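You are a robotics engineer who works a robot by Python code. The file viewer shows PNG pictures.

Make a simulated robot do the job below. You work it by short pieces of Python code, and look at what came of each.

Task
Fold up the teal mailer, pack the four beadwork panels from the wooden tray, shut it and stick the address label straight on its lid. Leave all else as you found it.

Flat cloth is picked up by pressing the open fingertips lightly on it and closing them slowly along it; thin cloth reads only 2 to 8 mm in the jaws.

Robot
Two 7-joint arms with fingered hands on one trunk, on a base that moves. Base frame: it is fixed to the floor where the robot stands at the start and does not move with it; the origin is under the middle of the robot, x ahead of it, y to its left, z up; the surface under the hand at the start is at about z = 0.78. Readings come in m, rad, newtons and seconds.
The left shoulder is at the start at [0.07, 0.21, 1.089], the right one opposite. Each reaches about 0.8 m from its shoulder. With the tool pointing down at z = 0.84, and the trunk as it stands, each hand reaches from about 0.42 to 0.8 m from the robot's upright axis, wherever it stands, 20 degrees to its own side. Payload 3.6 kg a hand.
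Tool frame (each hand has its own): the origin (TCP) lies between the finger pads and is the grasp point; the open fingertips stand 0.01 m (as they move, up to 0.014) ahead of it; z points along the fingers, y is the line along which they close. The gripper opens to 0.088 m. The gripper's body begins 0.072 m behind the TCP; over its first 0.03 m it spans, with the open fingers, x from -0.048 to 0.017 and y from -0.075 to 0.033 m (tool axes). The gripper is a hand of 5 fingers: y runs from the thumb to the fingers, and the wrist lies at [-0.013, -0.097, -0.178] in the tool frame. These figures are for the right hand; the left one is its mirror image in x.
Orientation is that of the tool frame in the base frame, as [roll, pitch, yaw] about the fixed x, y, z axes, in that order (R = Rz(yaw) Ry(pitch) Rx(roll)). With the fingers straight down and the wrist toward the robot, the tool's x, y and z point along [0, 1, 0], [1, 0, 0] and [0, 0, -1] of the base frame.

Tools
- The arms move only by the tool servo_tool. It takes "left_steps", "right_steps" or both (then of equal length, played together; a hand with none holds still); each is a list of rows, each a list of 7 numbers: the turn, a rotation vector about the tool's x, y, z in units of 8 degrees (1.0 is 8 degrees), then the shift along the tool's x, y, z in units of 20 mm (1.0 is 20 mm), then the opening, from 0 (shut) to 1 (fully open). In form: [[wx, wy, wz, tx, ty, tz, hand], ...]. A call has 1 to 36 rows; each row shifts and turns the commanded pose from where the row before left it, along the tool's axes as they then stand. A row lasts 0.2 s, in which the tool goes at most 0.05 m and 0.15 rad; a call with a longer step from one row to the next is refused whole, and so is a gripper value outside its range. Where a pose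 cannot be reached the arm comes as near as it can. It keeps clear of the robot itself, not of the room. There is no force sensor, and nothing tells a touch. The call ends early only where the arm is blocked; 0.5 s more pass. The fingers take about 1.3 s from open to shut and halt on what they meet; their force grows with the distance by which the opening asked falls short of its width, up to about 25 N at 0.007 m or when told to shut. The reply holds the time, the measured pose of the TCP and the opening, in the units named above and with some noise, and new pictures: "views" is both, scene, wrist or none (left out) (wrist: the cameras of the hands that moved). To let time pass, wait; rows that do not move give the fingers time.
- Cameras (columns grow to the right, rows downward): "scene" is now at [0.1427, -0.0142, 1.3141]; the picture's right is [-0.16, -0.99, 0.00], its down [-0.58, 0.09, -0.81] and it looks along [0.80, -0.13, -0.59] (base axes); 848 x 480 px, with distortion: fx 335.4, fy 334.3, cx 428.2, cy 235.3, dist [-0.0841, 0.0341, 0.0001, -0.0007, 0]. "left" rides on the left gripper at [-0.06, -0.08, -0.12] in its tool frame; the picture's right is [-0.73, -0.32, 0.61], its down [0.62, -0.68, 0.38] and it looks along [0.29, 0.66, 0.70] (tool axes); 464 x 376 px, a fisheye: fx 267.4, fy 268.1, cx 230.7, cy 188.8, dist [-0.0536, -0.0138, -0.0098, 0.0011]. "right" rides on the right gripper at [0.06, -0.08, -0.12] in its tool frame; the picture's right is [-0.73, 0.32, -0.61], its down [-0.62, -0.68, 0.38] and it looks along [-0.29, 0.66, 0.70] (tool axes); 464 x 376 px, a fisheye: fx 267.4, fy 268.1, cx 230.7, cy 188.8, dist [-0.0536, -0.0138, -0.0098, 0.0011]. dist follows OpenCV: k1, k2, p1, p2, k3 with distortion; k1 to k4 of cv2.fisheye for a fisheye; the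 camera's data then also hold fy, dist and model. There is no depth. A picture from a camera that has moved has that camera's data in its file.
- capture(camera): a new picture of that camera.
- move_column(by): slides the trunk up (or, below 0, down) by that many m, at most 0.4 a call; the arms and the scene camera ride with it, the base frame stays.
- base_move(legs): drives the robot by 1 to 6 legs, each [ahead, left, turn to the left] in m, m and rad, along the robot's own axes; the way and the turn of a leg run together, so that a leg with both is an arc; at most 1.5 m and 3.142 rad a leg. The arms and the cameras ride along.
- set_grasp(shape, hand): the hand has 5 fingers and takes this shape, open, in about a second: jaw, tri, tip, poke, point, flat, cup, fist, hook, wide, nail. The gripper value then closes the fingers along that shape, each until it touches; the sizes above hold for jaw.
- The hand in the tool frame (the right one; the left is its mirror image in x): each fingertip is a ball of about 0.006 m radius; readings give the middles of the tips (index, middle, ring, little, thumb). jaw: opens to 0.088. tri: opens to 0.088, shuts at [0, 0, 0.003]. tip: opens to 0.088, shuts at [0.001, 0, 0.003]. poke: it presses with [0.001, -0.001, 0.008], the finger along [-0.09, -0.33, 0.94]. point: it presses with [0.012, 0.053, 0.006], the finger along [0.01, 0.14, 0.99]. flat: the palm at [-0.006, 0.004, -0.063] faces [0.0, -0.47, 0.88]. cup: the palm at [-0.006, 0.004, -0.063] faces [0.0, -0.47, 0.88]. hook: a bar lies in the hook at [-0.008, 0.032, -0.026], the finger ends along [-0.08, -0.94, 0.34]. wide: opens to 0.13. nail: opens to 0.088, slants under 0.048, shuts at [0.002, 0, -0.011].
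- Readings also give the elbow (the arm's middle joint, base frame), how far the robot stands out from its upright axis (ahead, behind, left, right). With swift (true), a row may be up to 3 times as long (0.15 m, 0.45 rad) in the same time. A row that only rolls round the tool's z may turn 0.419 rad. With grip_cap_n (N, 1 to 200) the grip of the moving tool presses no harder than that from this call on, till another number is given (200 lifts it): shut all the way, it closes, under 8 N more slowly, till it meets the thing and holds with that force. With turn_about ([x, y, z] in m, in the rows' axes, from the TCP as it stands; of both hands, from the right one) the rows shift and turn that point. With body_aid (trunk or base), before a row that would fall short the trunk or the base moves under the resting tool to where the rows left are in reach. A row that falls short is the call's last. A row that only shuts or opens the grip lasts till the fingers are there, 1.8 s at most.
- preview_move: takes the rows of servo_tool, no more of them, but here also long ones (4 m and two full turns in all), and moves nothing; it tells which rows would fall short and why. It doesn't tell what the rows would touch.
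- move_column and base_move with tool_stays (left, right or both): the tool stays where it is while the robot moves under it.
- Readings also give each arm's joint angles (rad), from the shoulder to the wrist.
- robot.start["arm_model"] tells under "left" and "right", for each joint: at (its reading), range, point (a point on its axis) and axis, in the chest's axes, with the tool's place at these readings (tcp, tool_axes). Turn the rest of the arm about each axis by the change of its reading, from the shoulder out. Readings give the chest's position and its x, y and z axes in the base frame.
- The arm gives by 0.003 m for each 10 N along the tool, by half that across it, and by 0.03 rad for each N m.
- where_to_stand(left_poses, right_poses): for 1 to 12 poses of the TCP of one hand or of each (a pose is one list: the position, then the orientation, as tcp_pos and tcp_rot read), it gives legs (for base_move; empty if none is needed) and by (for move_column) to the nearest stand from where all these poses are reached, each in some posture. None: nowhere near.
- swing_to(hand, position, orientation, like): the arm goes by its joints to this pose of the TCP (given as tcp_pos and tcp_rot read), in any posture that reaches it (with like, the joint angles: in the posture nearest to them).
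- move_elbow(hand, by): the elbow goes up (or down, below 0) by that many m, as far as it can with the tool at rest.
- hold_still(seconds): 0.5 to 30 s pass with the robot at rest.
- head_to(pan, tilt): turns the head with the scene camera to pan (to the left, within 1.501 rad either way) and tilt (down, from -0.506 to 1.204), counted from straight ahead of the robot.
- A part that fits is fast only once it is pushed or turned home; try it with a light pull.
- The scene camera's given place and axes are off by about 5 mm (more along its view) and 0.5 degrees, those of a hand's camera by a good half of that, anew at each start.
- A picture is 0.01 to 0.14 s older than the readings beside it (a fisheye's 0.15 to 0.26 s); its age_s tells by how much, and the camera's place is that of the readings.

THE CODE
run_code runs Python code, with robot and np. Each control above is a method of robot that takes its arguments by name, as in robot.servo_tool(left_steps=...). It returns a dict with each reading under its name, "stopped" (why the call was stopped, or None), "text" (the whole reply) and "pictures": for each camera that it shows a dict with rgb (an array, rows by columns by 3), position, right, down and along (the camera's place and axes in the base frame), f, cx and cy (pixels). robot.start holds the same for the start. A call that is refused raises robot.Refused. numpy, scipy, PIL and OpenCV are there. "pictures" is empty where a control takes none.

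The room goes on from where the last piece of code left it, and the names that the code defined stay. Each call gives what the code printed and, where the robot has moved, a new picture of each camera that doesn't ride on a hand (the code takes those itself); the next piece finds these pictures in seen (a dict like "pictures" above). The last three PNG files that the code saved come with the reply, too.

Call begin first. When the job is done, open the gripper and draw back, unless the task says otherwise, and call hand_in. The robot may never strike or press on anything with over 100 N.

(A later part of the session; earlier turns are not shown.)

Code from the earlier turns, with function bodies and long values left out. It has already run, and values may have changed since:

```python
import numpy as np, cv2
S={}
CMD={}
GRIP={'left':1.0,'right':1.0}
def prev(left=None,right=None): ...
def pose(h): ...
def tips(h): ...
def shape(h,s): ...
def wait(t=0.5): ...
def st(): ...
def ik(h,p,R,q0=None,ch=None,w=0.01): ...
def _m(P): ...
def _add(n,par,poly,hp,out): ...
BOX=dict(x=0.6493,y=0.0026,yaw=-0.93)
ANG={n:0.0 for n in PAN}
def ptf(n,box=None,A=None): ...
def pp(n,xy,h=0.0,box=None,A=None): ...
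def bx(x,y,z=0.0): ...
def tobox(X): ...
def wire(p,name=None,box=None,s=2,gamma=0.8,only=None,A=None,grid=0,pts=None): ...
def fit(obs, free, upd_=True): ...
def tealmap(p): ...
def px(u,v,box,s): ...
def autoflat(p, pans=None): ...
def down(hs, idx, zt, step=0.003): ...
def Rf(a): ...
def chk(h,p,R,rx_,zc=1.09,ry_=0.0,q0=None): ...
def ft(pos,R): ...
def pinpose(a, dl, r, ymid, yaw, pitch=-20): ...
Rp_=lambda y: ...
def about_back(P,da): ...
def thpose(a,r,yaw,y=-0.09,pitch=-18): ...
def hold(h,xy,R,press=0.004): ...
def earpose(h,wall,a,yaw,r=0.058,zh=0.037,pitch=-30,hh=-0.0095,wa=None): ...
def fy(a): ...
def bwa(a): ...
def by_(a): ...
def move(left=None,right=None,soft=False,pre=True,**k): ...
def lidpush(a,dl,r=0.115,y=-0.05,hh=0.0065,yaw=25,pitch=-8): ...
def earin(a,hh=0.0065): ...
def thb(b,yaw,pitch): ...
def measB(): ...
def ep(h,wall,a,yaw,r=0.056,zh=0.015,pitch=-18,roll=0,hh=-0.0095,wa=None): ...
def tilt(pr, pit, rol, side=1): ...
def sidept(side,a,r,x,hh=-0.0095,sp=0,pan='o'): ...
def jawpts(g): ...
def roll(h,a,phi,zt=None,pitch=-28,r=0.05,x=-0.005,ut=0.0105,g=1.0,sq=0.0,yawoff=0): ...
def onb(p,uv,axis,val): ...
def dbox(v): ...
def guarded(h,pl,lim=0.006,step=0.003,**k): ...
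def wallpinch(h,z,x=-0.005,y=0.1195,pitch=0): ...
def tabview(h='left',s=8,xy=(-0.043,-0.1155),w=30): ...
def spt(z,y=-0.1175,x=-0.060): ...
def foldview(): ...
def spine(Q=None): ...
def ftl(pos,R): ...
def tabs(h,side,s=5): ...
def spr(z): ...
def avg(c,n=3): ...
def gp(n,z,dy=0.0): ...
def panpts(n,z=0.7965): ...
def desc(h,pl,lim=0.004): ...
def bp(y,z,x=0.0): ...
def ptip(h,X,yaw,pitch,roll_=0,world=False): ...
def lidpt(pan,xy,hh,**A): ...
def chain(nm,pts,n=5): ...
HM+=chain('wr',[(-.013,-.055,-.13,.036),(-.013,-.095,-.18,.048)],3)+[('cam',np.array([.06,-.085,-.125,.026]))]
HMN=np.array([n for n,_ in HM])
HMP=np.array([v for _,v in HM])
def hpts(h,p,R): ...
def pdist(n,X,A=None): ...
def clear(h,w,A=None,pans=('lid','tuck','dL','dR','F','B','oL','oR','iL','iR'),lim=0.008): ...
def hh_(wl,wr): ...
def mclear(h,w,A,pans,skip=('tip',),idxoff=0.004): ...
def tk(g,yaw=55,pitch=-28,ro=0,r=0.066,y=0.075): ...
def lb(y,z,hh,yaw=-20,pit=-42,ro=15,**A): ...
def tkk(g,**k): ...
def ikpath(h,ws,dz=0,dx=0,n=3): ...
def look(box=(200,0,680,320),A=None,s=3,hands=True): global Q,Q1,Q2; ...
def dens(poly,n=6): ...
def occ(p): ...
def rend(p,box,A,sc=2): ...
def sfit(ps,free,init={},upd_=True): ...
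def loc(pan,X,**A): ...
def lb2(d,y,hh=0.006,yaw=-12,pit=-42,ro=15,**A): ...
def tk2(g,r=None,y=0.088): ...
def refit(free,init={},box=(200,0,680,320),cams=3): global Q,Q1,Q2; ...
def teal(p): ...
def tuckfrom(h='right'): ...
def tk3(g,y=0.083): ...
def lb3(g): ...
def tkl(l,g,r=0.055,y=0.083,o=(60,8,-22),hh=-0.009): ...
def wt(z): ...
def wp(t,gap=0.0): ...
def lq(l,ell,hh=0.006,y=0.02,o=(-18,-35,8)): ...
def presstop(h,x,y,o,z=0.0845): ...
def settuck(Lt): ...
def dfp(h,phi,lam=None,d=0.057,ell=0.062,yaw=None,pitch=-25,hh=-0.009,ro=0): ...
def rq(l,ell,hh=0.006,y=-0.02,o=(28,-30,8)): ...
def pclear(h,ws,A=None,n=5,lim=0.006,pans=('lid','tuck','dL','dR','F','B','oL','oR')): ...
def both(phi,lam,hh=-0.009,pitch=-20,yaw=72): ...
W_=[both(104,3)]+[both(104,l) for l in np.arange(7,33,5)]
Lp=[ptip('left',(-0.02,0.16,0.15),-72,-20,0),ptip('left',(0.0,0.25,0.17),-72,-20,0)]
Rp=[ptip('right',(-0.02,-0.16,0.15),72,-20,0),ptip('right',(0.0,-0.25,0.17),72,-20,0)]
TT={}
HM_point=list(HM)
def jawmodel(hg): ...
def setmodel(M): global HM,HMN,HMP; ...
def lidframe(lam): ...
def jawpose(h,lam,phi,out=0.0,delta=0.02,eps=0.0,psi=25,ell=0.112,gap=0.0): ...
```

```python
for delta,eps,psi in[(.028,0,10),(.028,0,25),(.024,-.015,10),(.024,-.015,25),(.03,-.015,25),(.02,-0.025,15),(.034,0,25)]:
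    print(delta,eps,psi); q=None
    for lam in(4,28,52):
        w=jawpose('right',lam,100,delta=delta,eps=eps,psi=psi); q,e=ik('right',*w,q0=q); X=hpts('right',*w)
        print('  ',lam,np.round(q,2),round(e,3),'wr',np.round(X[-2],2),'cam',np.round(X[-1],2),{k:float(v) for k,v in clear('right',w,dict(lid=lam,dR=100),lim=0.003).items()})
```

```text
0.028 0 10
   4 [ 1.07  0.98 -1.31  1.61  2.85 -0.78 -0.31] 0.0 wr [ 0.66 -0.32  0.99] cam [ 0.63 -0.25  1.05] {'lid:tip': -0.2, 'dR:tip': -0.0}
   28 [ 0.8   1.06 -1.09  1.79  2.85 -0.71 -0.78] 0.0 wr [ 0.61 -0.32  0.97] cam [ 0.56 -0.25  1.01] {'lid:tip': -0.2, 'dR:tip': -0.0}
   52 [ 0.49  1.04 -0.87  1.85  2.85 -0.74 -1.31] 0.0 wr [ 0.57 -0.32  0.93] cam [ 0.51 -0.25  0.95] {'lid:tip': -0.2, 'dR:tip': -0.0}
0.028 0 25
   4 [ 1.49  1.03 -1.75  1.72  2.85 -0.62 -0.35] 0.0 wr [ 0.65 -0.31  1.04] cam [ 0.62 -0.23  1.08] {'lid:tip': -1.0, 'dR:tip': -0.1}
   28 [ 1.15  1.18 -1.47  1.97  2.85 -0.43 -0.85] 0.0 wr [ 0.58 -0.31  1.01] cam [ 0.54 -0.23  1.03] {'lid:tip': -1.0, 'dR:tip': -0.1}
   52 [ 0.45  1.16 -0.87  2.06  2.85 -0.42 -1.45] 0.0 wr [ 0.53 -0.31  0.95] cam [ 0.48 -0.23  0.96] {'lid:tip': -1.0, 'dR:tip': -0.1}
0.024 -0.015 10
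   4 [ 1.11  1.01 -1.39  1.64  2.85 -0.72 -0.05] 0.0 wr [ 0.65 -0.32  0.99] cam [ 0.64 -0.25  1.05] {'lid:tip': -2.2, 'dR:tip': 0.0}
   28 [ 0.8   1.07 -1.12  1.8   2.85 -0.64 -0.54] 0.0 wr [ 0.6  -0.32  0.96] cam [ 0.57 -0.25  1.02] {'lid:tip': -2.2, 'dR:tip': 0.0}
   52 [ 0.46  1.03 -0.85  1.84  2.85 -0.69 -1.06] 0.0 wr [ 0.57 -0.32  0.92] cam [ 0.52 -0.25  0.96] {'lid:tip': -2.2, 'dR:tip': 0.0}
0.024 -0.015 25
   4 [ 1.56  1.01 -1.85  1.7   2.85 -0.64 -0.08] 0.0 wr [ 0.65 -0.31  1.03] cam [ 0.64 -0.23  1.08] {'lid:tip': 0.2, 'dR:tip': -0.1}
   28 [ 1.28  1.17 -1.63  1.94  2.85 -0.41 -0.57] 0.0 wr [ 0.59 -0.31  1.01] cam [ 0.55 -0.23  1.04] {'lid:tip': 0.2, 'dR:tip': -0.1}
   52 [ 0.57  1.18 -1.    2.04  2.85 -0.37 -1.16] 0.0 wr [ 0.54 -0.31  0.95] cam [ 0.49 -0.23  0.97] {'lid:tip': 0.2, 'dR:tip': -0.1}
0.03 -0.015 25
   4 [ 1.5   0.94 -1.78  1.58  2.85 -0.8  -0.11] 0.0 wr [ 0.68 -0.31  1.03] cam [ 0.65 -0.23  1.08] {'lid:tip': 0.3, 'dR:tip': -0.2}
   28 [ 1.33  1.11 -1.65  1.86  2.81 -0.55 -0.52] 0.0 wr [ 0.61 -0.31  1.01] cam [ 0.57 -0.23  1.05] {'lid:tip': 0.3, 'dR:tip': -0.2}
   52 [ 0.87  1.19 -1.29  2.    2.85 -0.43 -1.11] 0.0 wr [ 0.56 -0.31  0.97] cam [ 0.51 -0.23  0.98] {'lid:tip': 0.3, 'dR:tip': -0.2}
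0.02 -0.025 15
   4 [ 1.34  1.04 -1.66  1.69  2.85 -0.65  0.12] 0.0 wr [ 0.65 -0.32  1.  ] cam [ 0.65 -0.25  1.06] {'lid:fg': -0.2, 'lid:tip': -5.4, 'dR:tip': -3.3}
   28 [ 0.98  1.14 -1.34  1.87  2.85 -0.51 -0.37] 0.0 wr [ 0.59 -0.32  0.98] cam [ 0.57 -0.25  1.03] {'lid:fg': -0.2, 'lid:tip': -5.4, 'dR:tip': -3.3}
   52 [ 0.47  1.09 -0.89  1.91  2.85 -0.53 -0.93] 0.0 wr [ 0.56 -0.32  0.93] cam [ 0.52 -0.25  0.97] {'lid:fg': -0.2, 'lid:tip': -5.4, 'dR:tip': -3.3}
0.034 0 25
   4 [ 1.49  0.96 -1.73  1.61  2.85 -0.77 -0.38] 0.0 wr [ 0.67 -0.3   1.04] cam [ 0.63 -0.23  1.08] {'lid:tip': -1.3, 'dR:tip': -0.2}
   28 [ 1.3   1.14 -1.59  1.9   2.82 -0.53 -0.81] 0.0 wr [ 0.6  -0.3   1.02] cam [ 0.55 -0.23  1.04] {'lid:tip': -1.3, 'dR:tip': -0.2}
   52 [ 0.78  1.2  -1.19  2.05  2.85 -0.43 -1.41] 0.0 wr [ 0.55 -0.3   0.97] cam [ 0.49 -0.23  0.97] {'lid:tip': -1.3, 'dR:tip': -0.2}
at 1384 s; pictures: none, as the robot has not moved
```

```python
JP=dict(delta=0.028,eps=-0.008,psi=18)
def jp(lam,phi,**k): return [jawpose(h,lam,phi,**{**JP,**k}) for h in('left','right')]
def sh(w,v): return (w[0]+np.array(v),w[1])
a,b=jp(4,100,out=0.075); a=sh(a,[0.004,0,0]); b=sh(b,[0.004,0,0])
a2,b2=jp(4,100,out=0.03); a2=sh(a2,[0.004,0,0]); b2=sh(b2,[0.004,0,0])
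seq=[jp(l,100) for l in(4,16,28,40,52)]
print(pclear('left',[a,a2]),pclear('right',[b,b2]))
ikpath('left',[a,a2]+[s[0] for s in seq]); ikpath('right',[b,b2]+[s[1] for s in seq])
prev(left=[a,a2]+[s[0] for s in seq]); prev(right=[b,b2]+[s[1] for s in seq]);
```

```text
{'lid:tip': (4.3, np.float64(2.0)), 'dL:tip': (5.2, np.float64(2.0))} {'lid:tip': (4.9, np.float64(2.0)), 'dR:tip': (5.9, np.float64(2.0))}
left [ 1.24  1.11 -1.49  1.56  2.85 -0.9  -0.23] 0.0 max j6 -0.9
left [ 1.26  1.05 -1.51  1.63  2.82 -0.78 -0.19] 0.0 max j6 -0.78
left [ 1.27  1.01 -1.52  1.68  2.8  -0.69 -0.16] 0.0 max j6 -0.69
left [ 1.16  1.08 -1.44  1.8   2.81 -0.59 -0.39] 0.0 max j6 -0.59
left [ 1.    1.12 -1.33  1.89  2.84 -0.53 -0.67] 0.0 max j6 -0.53
left [ 0.78  1.14 -1.15  1.95  2.85 -0.5  -0.96] 0.0 max j6 -0.5
left [ 0.54  1.11 -0.96  1.97  2.85 -0.51 -1.24] 0.0 max j6 -0.5
right [ 1.26  1.08 -1.49  1.5   2.85 -0.96 -0.24] 0.0 max j6 -0.96
right [ 1.27  1.03 -1.51  1.57  2.83 -0.84 -0.19] 0.0 max j6 -0.84
right [ 1.27  1.   -1.52  1.63  2.81 -0.75 -0.17] 0.0 max j6 -0.75
right [ 1.17  1.07 -1.45  1.76  2.81 -0.65 -0.39] 0.0 max j6 -0.65
right [ 1.03  1.12 -1.35  1.86  2.84 -0.58 -0.67] 0.0 max j6 -0.58
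right [ 0.81  1.14 -1.17  1.92  2.85 -0.55 -0.95] 0.0 max j6 -0.55
right [ 0.57  1.12 -0.98  1.94  2.85 -0.56 -1.23] 0.0 max j6 -0.55
every row is in reach
left fingertips at the last pose, as now bent (base frame): [[0.622, -0.182, 0.936], [0.634, -0.182, 0.929], [0.646, -0.179, 0.922], [0.661, -0.172, 0.921], [0.598, -0.144, 0.894]]
every row is in reach
right fingertips at the last pose, as now bent (base frame): [[0.575, -0.344, 0.938], [0.585, -0.35, 0.93], [0.595, -0.359, 0.924], [0.603, -0.373, 0.923], [0.535, -0.363, 0.897]]
at 1384 s; pictures: scene
```

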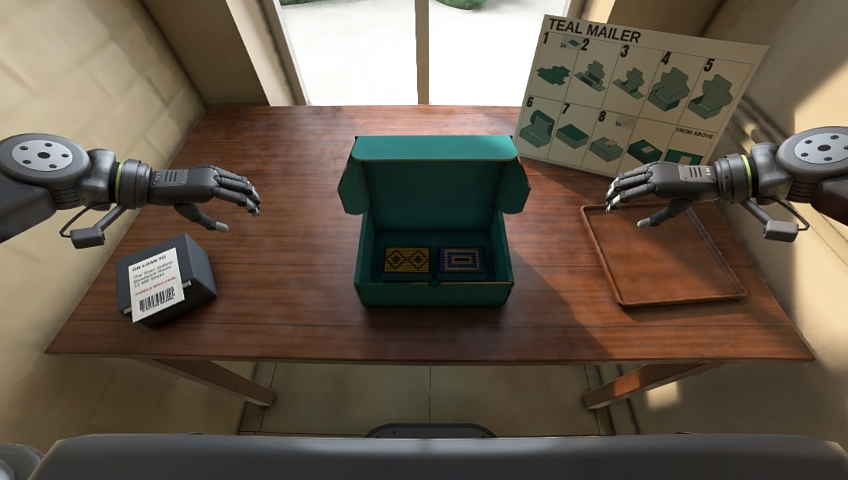

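```python
move(left=[a],right=[b],step=0.02,rstep=0.1)
move(left=[a2],right=[b2],step=0.01)
a3,b3=jp(4,101); move(left=[sh(a3,[0.003,0,0])],right=[sh(b3,[0.003,0,0])],step=0.004)
ANG.update(dL=98,dR=98); refit(['x','y','yaw','lid'],box=(180,0,700,346))
def rep():
    for h,n in(('left','dL'),('right','dR')):
        print(h,'thumb',np.round(tobox(tips(h)[4]),4),loc(n,tips(h)[4]),'idx',loc('lid',tips(h)[0]),loc('lid',tips(h)[1]),'err',np.round((pose(h)[0]-CMD[h][0])*1000,1),np.round(S[h+'_joint angles'],2))
rep()
```

```text
left t=1387.0 [0.6664 0.165  0.9714] err mm [ 1.5 -0.2 -1.4] deg [-0.2  0.1  0. ] w 0.0488
right t=1387.0 [ 0.6664 -0.1887  0.9718] err mm [ 0.7 -0.7 -1.2] deg [ 0.1  0.1 -0.2] w 0.0479
left t=1388.5 [0.6658 0.1214 0.9722] err mm [ 1.   1.3 -0.6] deg [-0.2  0.1  0. ] w 0.0488
right t=1388.5 [ 0.6671 -0.1421  0.9731] err mm [1.4 0.9 0.1] deg [ 0.2  0.1 -0. ] w 0.0479
left t=1390.7 [0.6661 0.091  0.9719] err mm [ 2.2  1.6 -0.9] deg [-0.3  0.1 -0. ] w 0.0487
right t=1390.7 [ 0.6657 -0.1122  0.9736] err mm [1.  0.  0.6] deg [ 0.1  0.1 -0. ] w 0.0487
{'x': np.float64(0.6076), 'y': np.float64(-0.0124), 'yaw': np.float64(-0.4737), 'lid': np.float64(4.1251)} 14826
left thumb [0.0295 0.1155 0.1892] [ 0.2748  0.1519 -0.0092] idx [ 0.273   0.0857 -0.0126] [ 0.2594  0.0903 -0.0123] err [ 2.2  1.6 -0.9] [ 0.96  0.96 -1.1   1.67  2.48 -0.78  0.07]
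right thumb [ 0.0292 -0.1124  0.1908] [ 0.2764 -0.1525 -0.0061] idx [ 0.2751 -0.0815 -0.0128] [ 0.2604 -0.0843 -0.0135] err [1.  0.  0.6] [ 0.97  0.95 -1.1   1.62  2.48 -0.84  0.06]
at 1391 s; pictures: scene, a.png, b.png
```

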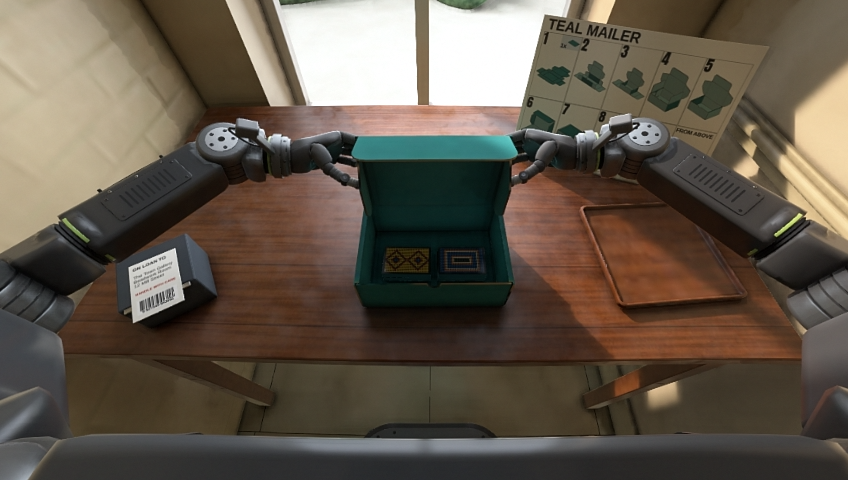

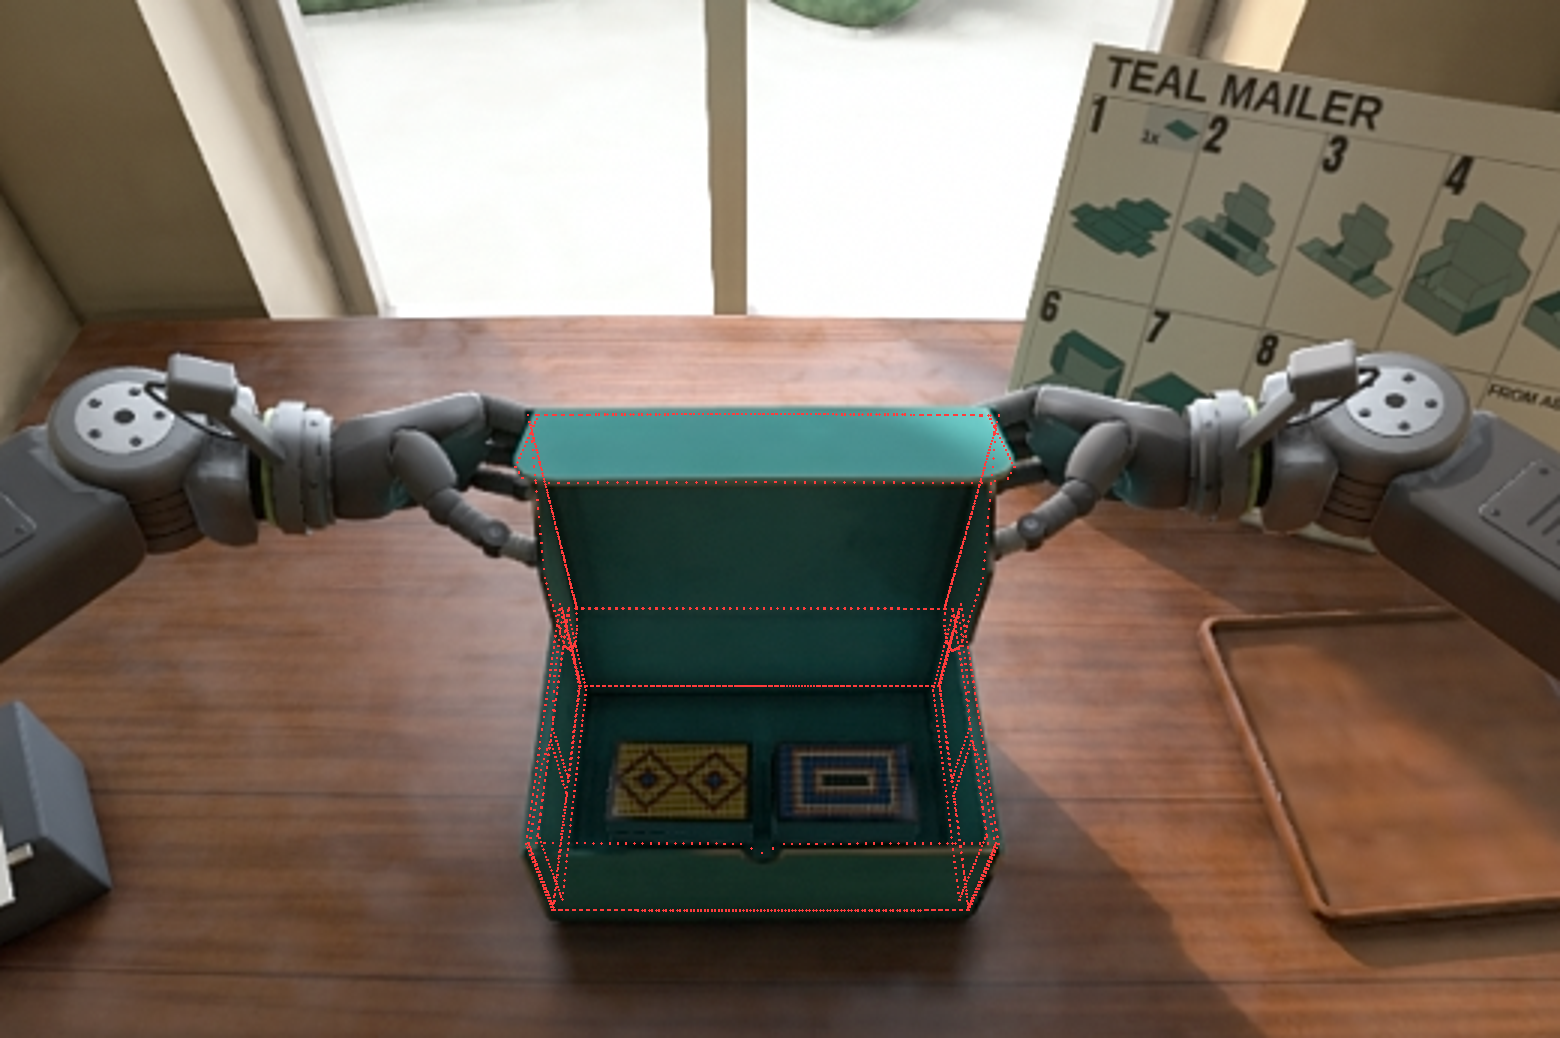

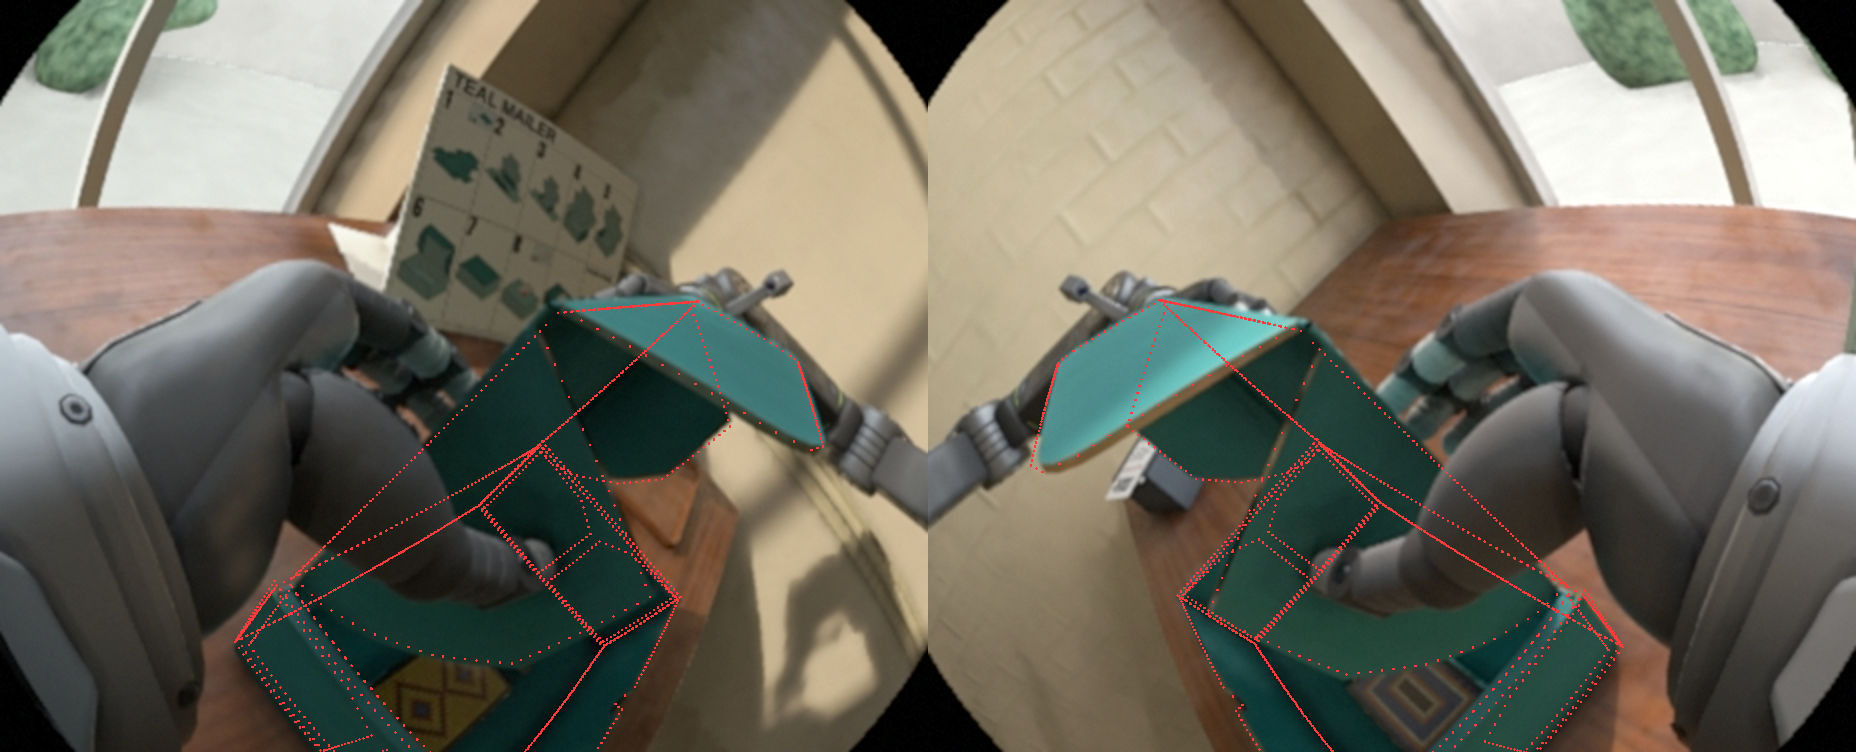

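```python
BOX.update(x=0.6068,y=-0.0117,yaw=-0.1)
seq=[jp(l,103) for l in np.arange(5,30,4)]
move(left=[s[0] for s in seq],right=[s[1] for s in seq],step=0.004,rstep=0.04)
ANG.update(dL=99,dR=99); refit(['x','y','yaw','lid'],dict(lid=28),box=(180,0,700,346)); rep()
```

```text
left t=1394.2 [0.6202 0.0882 0.9502] err mm [ 2.3  0.6 -1.5] deg [-0. -0. -0.] w 0.0444
right t=1394.2 [ 0.62   -0.1111  0.9509] err mm [ 1.7 -0.3 -1.3] deg [-0.   0.1 -0.2] w 0.0491
{'x': np.float64(0.6056), 'y': np.float64(-0.0113), 'yaw': np.float64(-0.0129), 'lid': np.float64(28.0863)} 17453
left thumb [-0.0098  0.1109  0.1567] [ 0.2725  0.1539 -0.0055] idx [ 0.2711  0.0824 -0.0072] [ 0.258   0.0863 -0.0076] err [ 2.3  0.6 -1.5] [ 0.68  1.05 -0.93  1.9   2.5  -0.6  -0.44]
right thumb [-0.0118 -0.1119  0.1554] [ 0.2723 -0.156  -0.0068] idx [ 0.2723 -0.0822 -0.0087] [ 0.2577 -0.0852 -0.0097] err [ 1.7 -0.3 -1.3] [ 0.68  1.05 -0.9   1.87  2.49 -0.65 -0.42]
at 1394 s; pictures: scene, a.png, b.png
```

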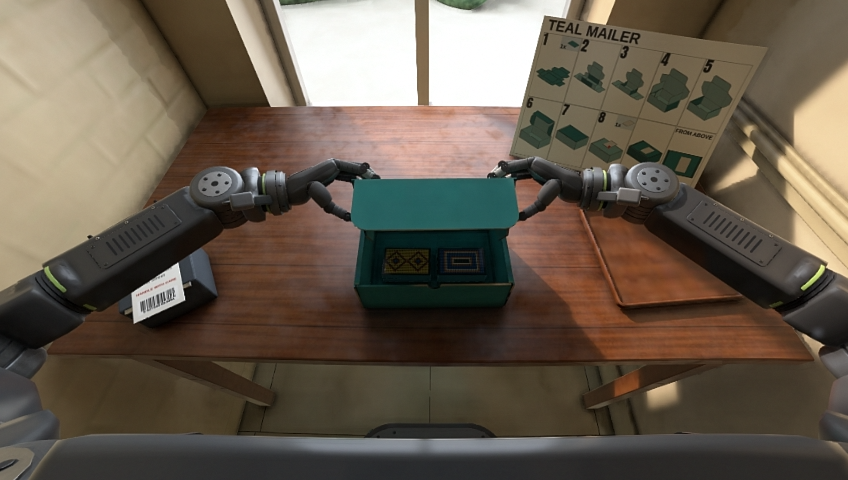

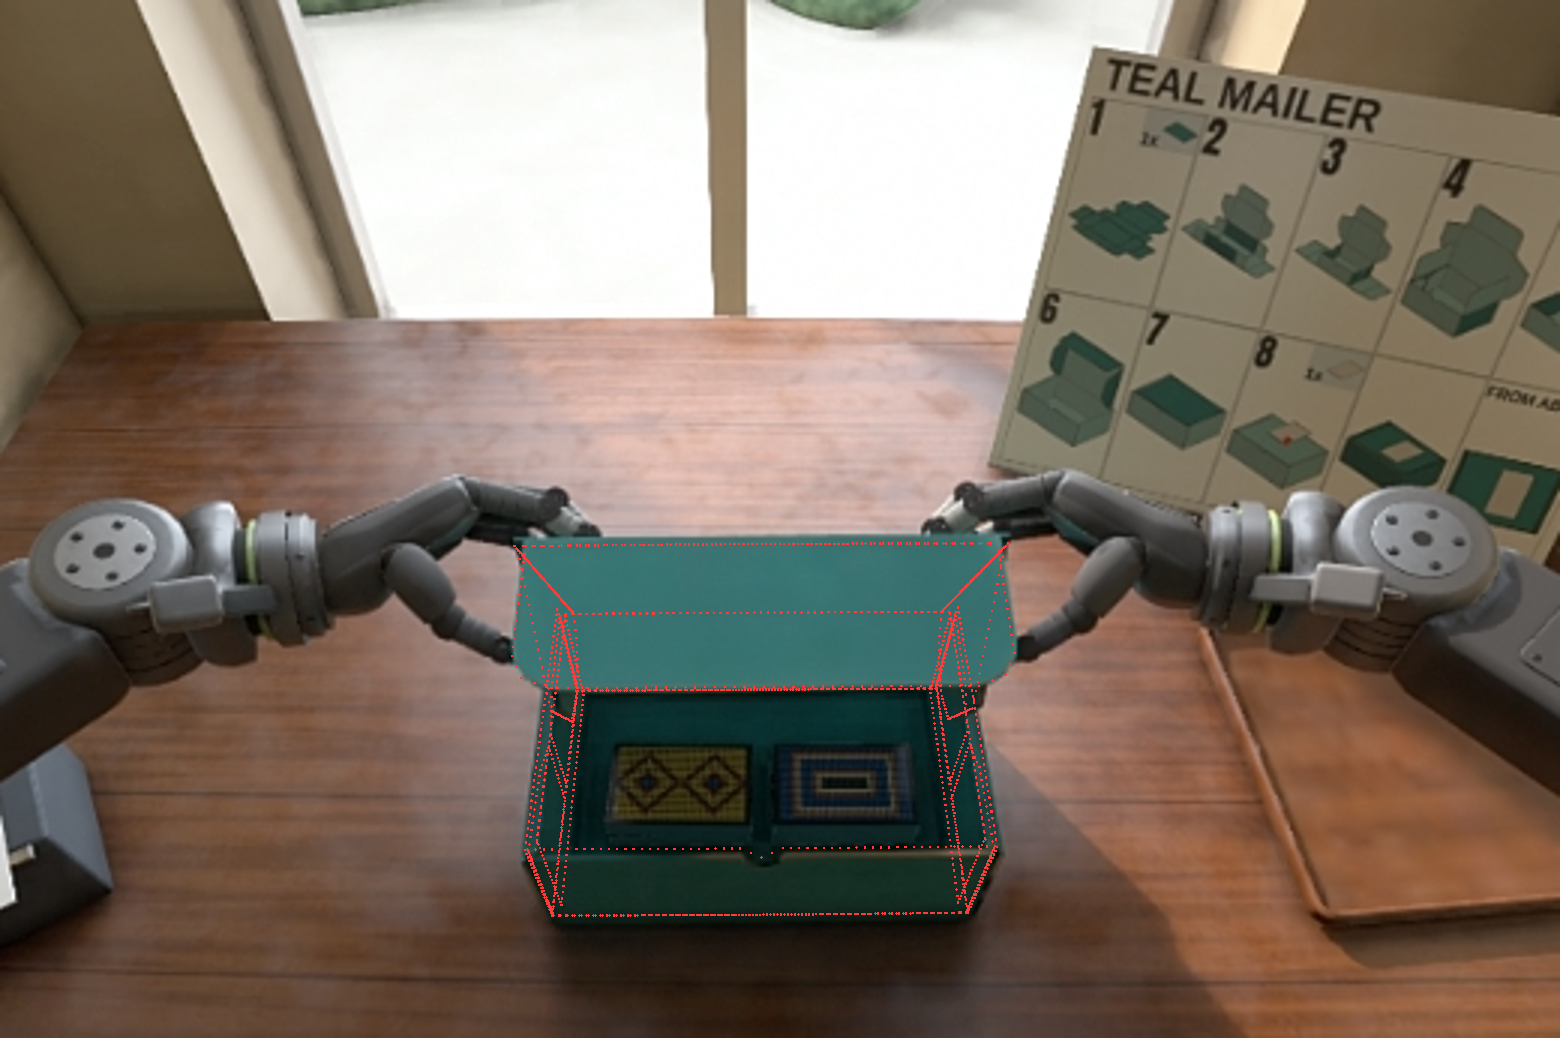

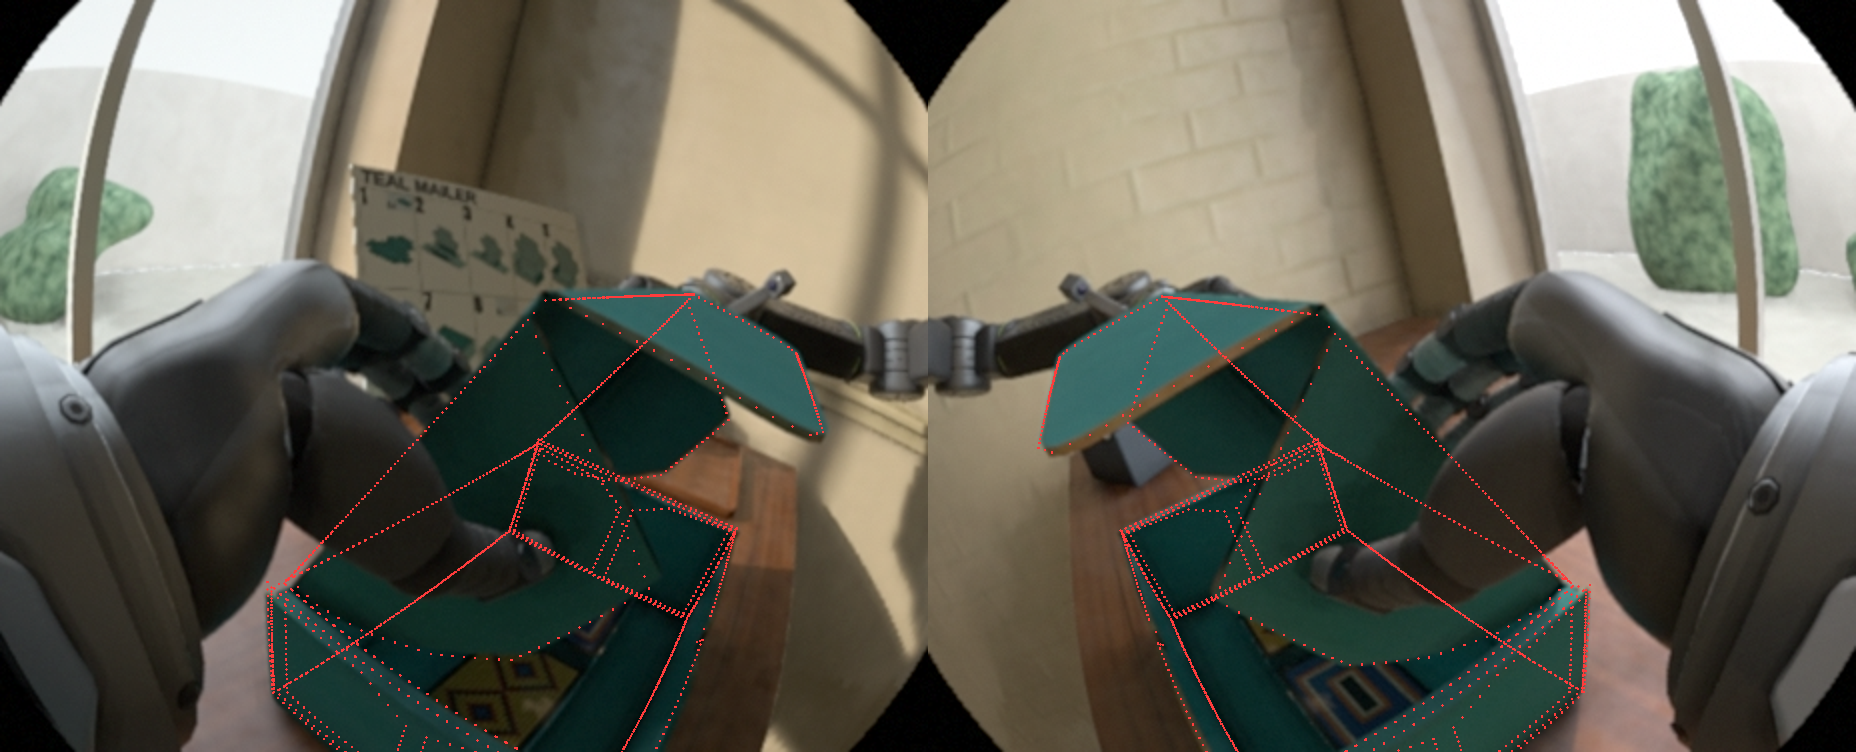

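```python
BOX.update(x=0.606,y=-0.0115,yaw=0.0)
seq=[jp(l,np.interp(l,[30,56],[102,98])) for l in np.arange(32,57,4)]
print(clear('left',seq[-1][0],dict(lid=56,dL=98)),np.round(hpts('left',*seq[-1][0])[-2:],3))
move(left=[s[0] for s in seq],right=[s[1] for s in seq],step=0.005,rstep=0.04)
ANG.update(dL=95,dR=95); refit(['x','y','yaw','lid'],dict(lid=55),box=(180,0,700,346)); rep(); st()
```

```text
{'lid:fg': np.float64(5.9), 'lid:tip': np.float64(-0.2), 'lid:idx': np.float64(5.5), 'dL:tip': np.float64(-0.0), 'dL:th': np.float64(6.6)} [[0.552 0.292 0.935]
 [0.495 0.221 0.949]]
left t=1397.7 [0.5859 0.0923 0.9088] err mm [ 0.8  0.6 -2.1] deg [ 0.1  0.1 -0.1] w 0.0457
right t=1397.7 [ 0.5865 -0.1146  0.911 ] err mm [ 1.  -0.1 -0.6] deg [-0.3 -0.1 -0.4] w 0.0428
{'x': np.float64(0.6026), 'y': np.float64(-0.0105), 'yaw': np.float64(0.3852), 'lid': np.float64(56.6376)} 10511
left thumb [-0.0326  0.1143  0.1039] [ 0.2705  0.1534 -0.006 ] idx [ 0.2683  0.0844 -0.0086] [ 0.2557  0.0895 -0.0085] err [ 0.8  0.6 -2.1] [ 0.22  0.96 -0.56  1.97  2.48 -0.62 -1.03]
right thumb [-0.0338 -0.1154  0.1065] [ 0.2728 -0.1518 -0.0069] idx [ 0.2706 -0.0867 -0.0093] [ 0.2579 -0.0914 -0.0081] err [ 1.  -0.1 -0.6] [ 0.25  0.99 -0.58  1.95  2.5  -0.65 -1.04]
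left [0.5859 0.0923 0.9088] q [0.218, 0.965, -0.559, 1.967, 2.478, -0.625, -1.035] elb [0.304  0.4482 0.9506] w 0.0457
right [ 0.5865 -0.1146  0.911 ] q [0.251, 0.986, -0.578, 1.948, 2.503, -0.651, -1.042] elb [ 0.3004 -0.4656  0.9612] w 0.0428
at 1398 s; pictures: scene, a.png, b.png
```

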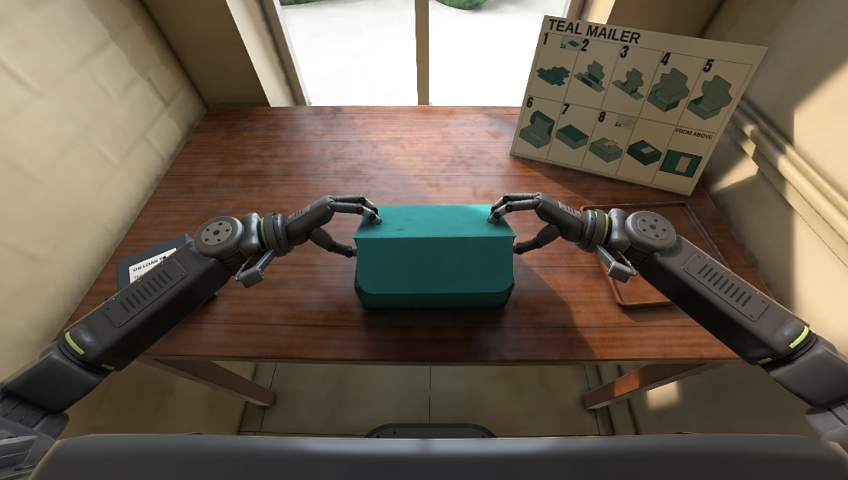

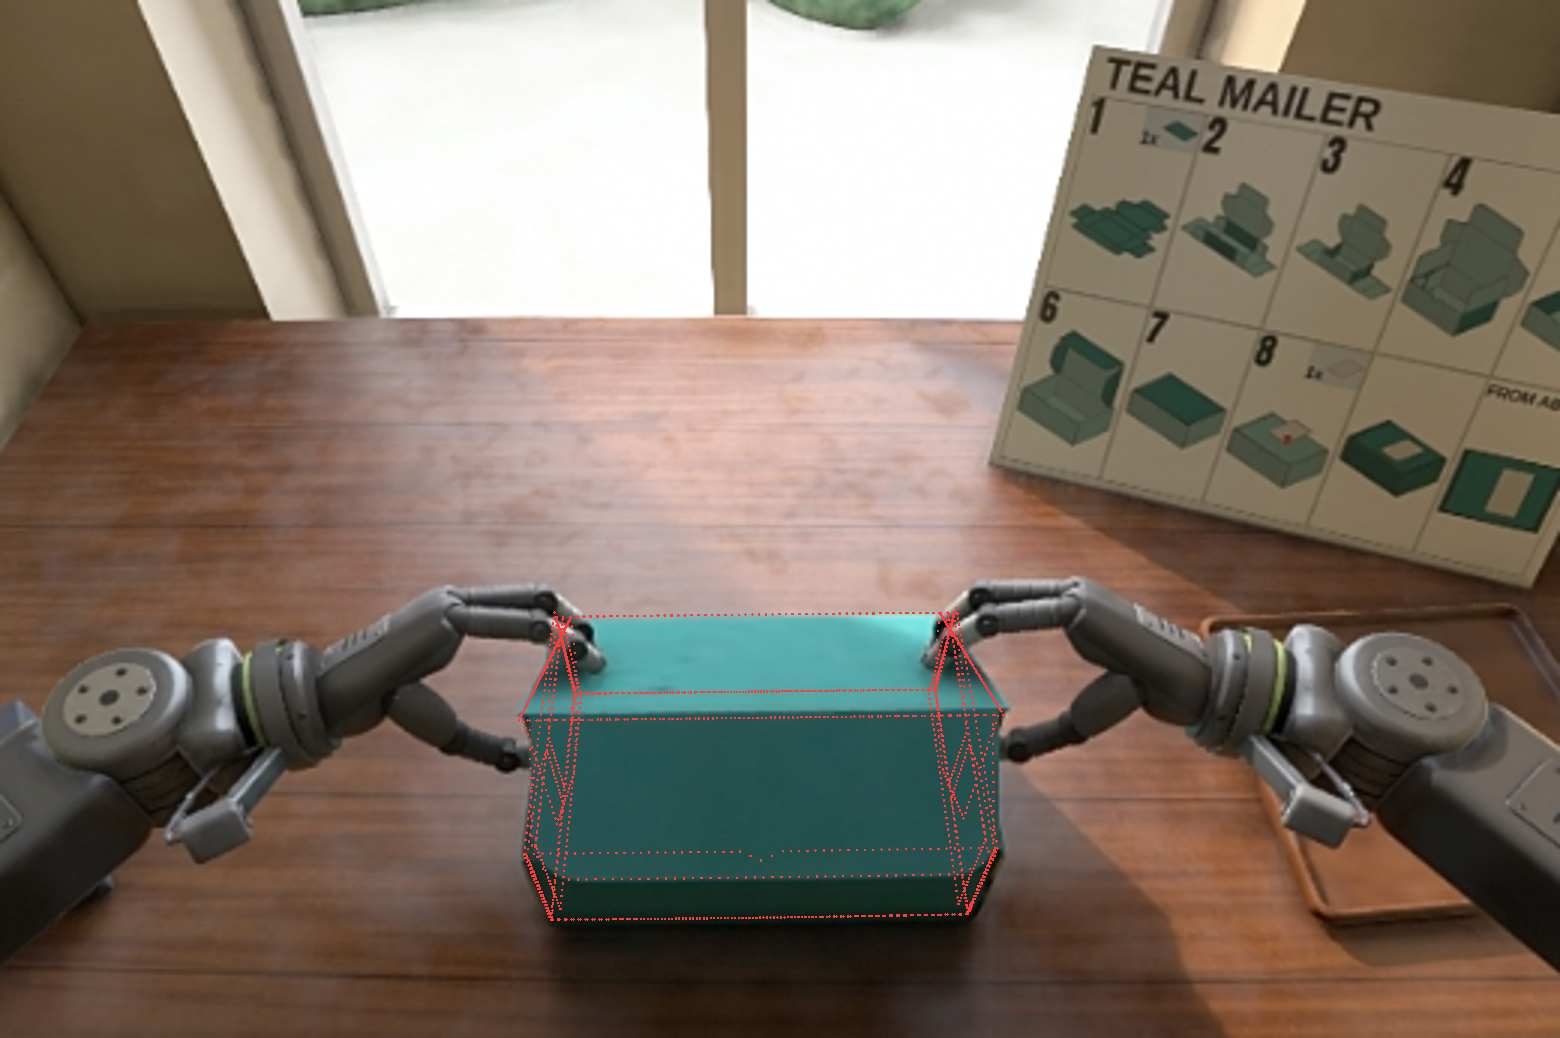

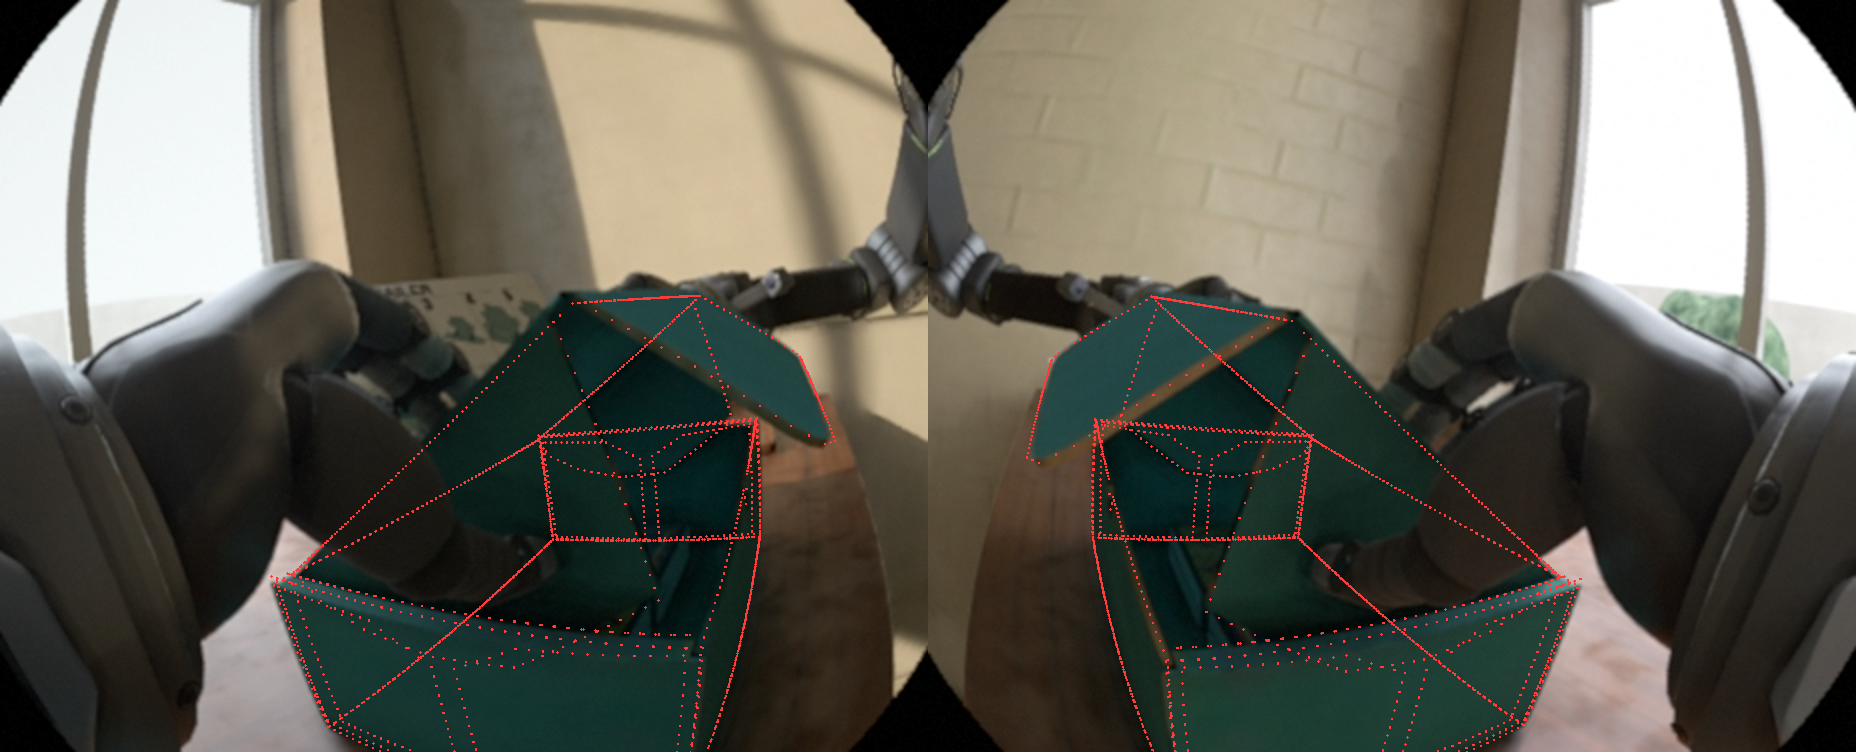

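```python
BOX.update(x=0.6035,y=-0.0112,yaw=0.1)
seq=[jp(56,98,out=0.012),jp(50,98,out=0.02),jp(42,98,out=0.04),jp(32,98,out=0.075)]
move(left=[s[0] for s in seq],right=[s[1] for s in seq],step=0.008,rstep=0.06)
ANG.update(dL=91,dR=91); refit(['x','y','yaw','lid'],dict(lid=48),box=(180,0,700,346)); st()
```

```text
left t=1400.9 [0.6109 0.1688 0.946 ] err mm [ 1.2  1.8 -2. ] deg [ 0.2  0.  -0.2] w 0.0487
right t=1400.9 [ 0.6111 -0.1877  0.9484] err mm [ 0.1  1.5 -0.1] deg [-0.2 -0.2 -0.1] w 0.0497
{'x': np.float64(0.6014), 'y': np.float64(-0.0109), 'yaw': np.float64(0.181), 'lid': np.float64(41.0525)} 12851
left [0.6109 0.1688 0.946 ] q [0.344, 1.114, -0.517, 1.827, 2.527, -0.841, -0.541] elb [0.3127 0.4737 0.9975] w 0.0487
right [ 0.6111 -0.1877  0.9484] q [0.421, 1.127, -0.593, 1.792, 2.562, -0.871, -0.562] elb [ 0.3148 -0.4855  1.0031] w 0.0497
at 1401 s; pictures: scene, a.png, b.png
```

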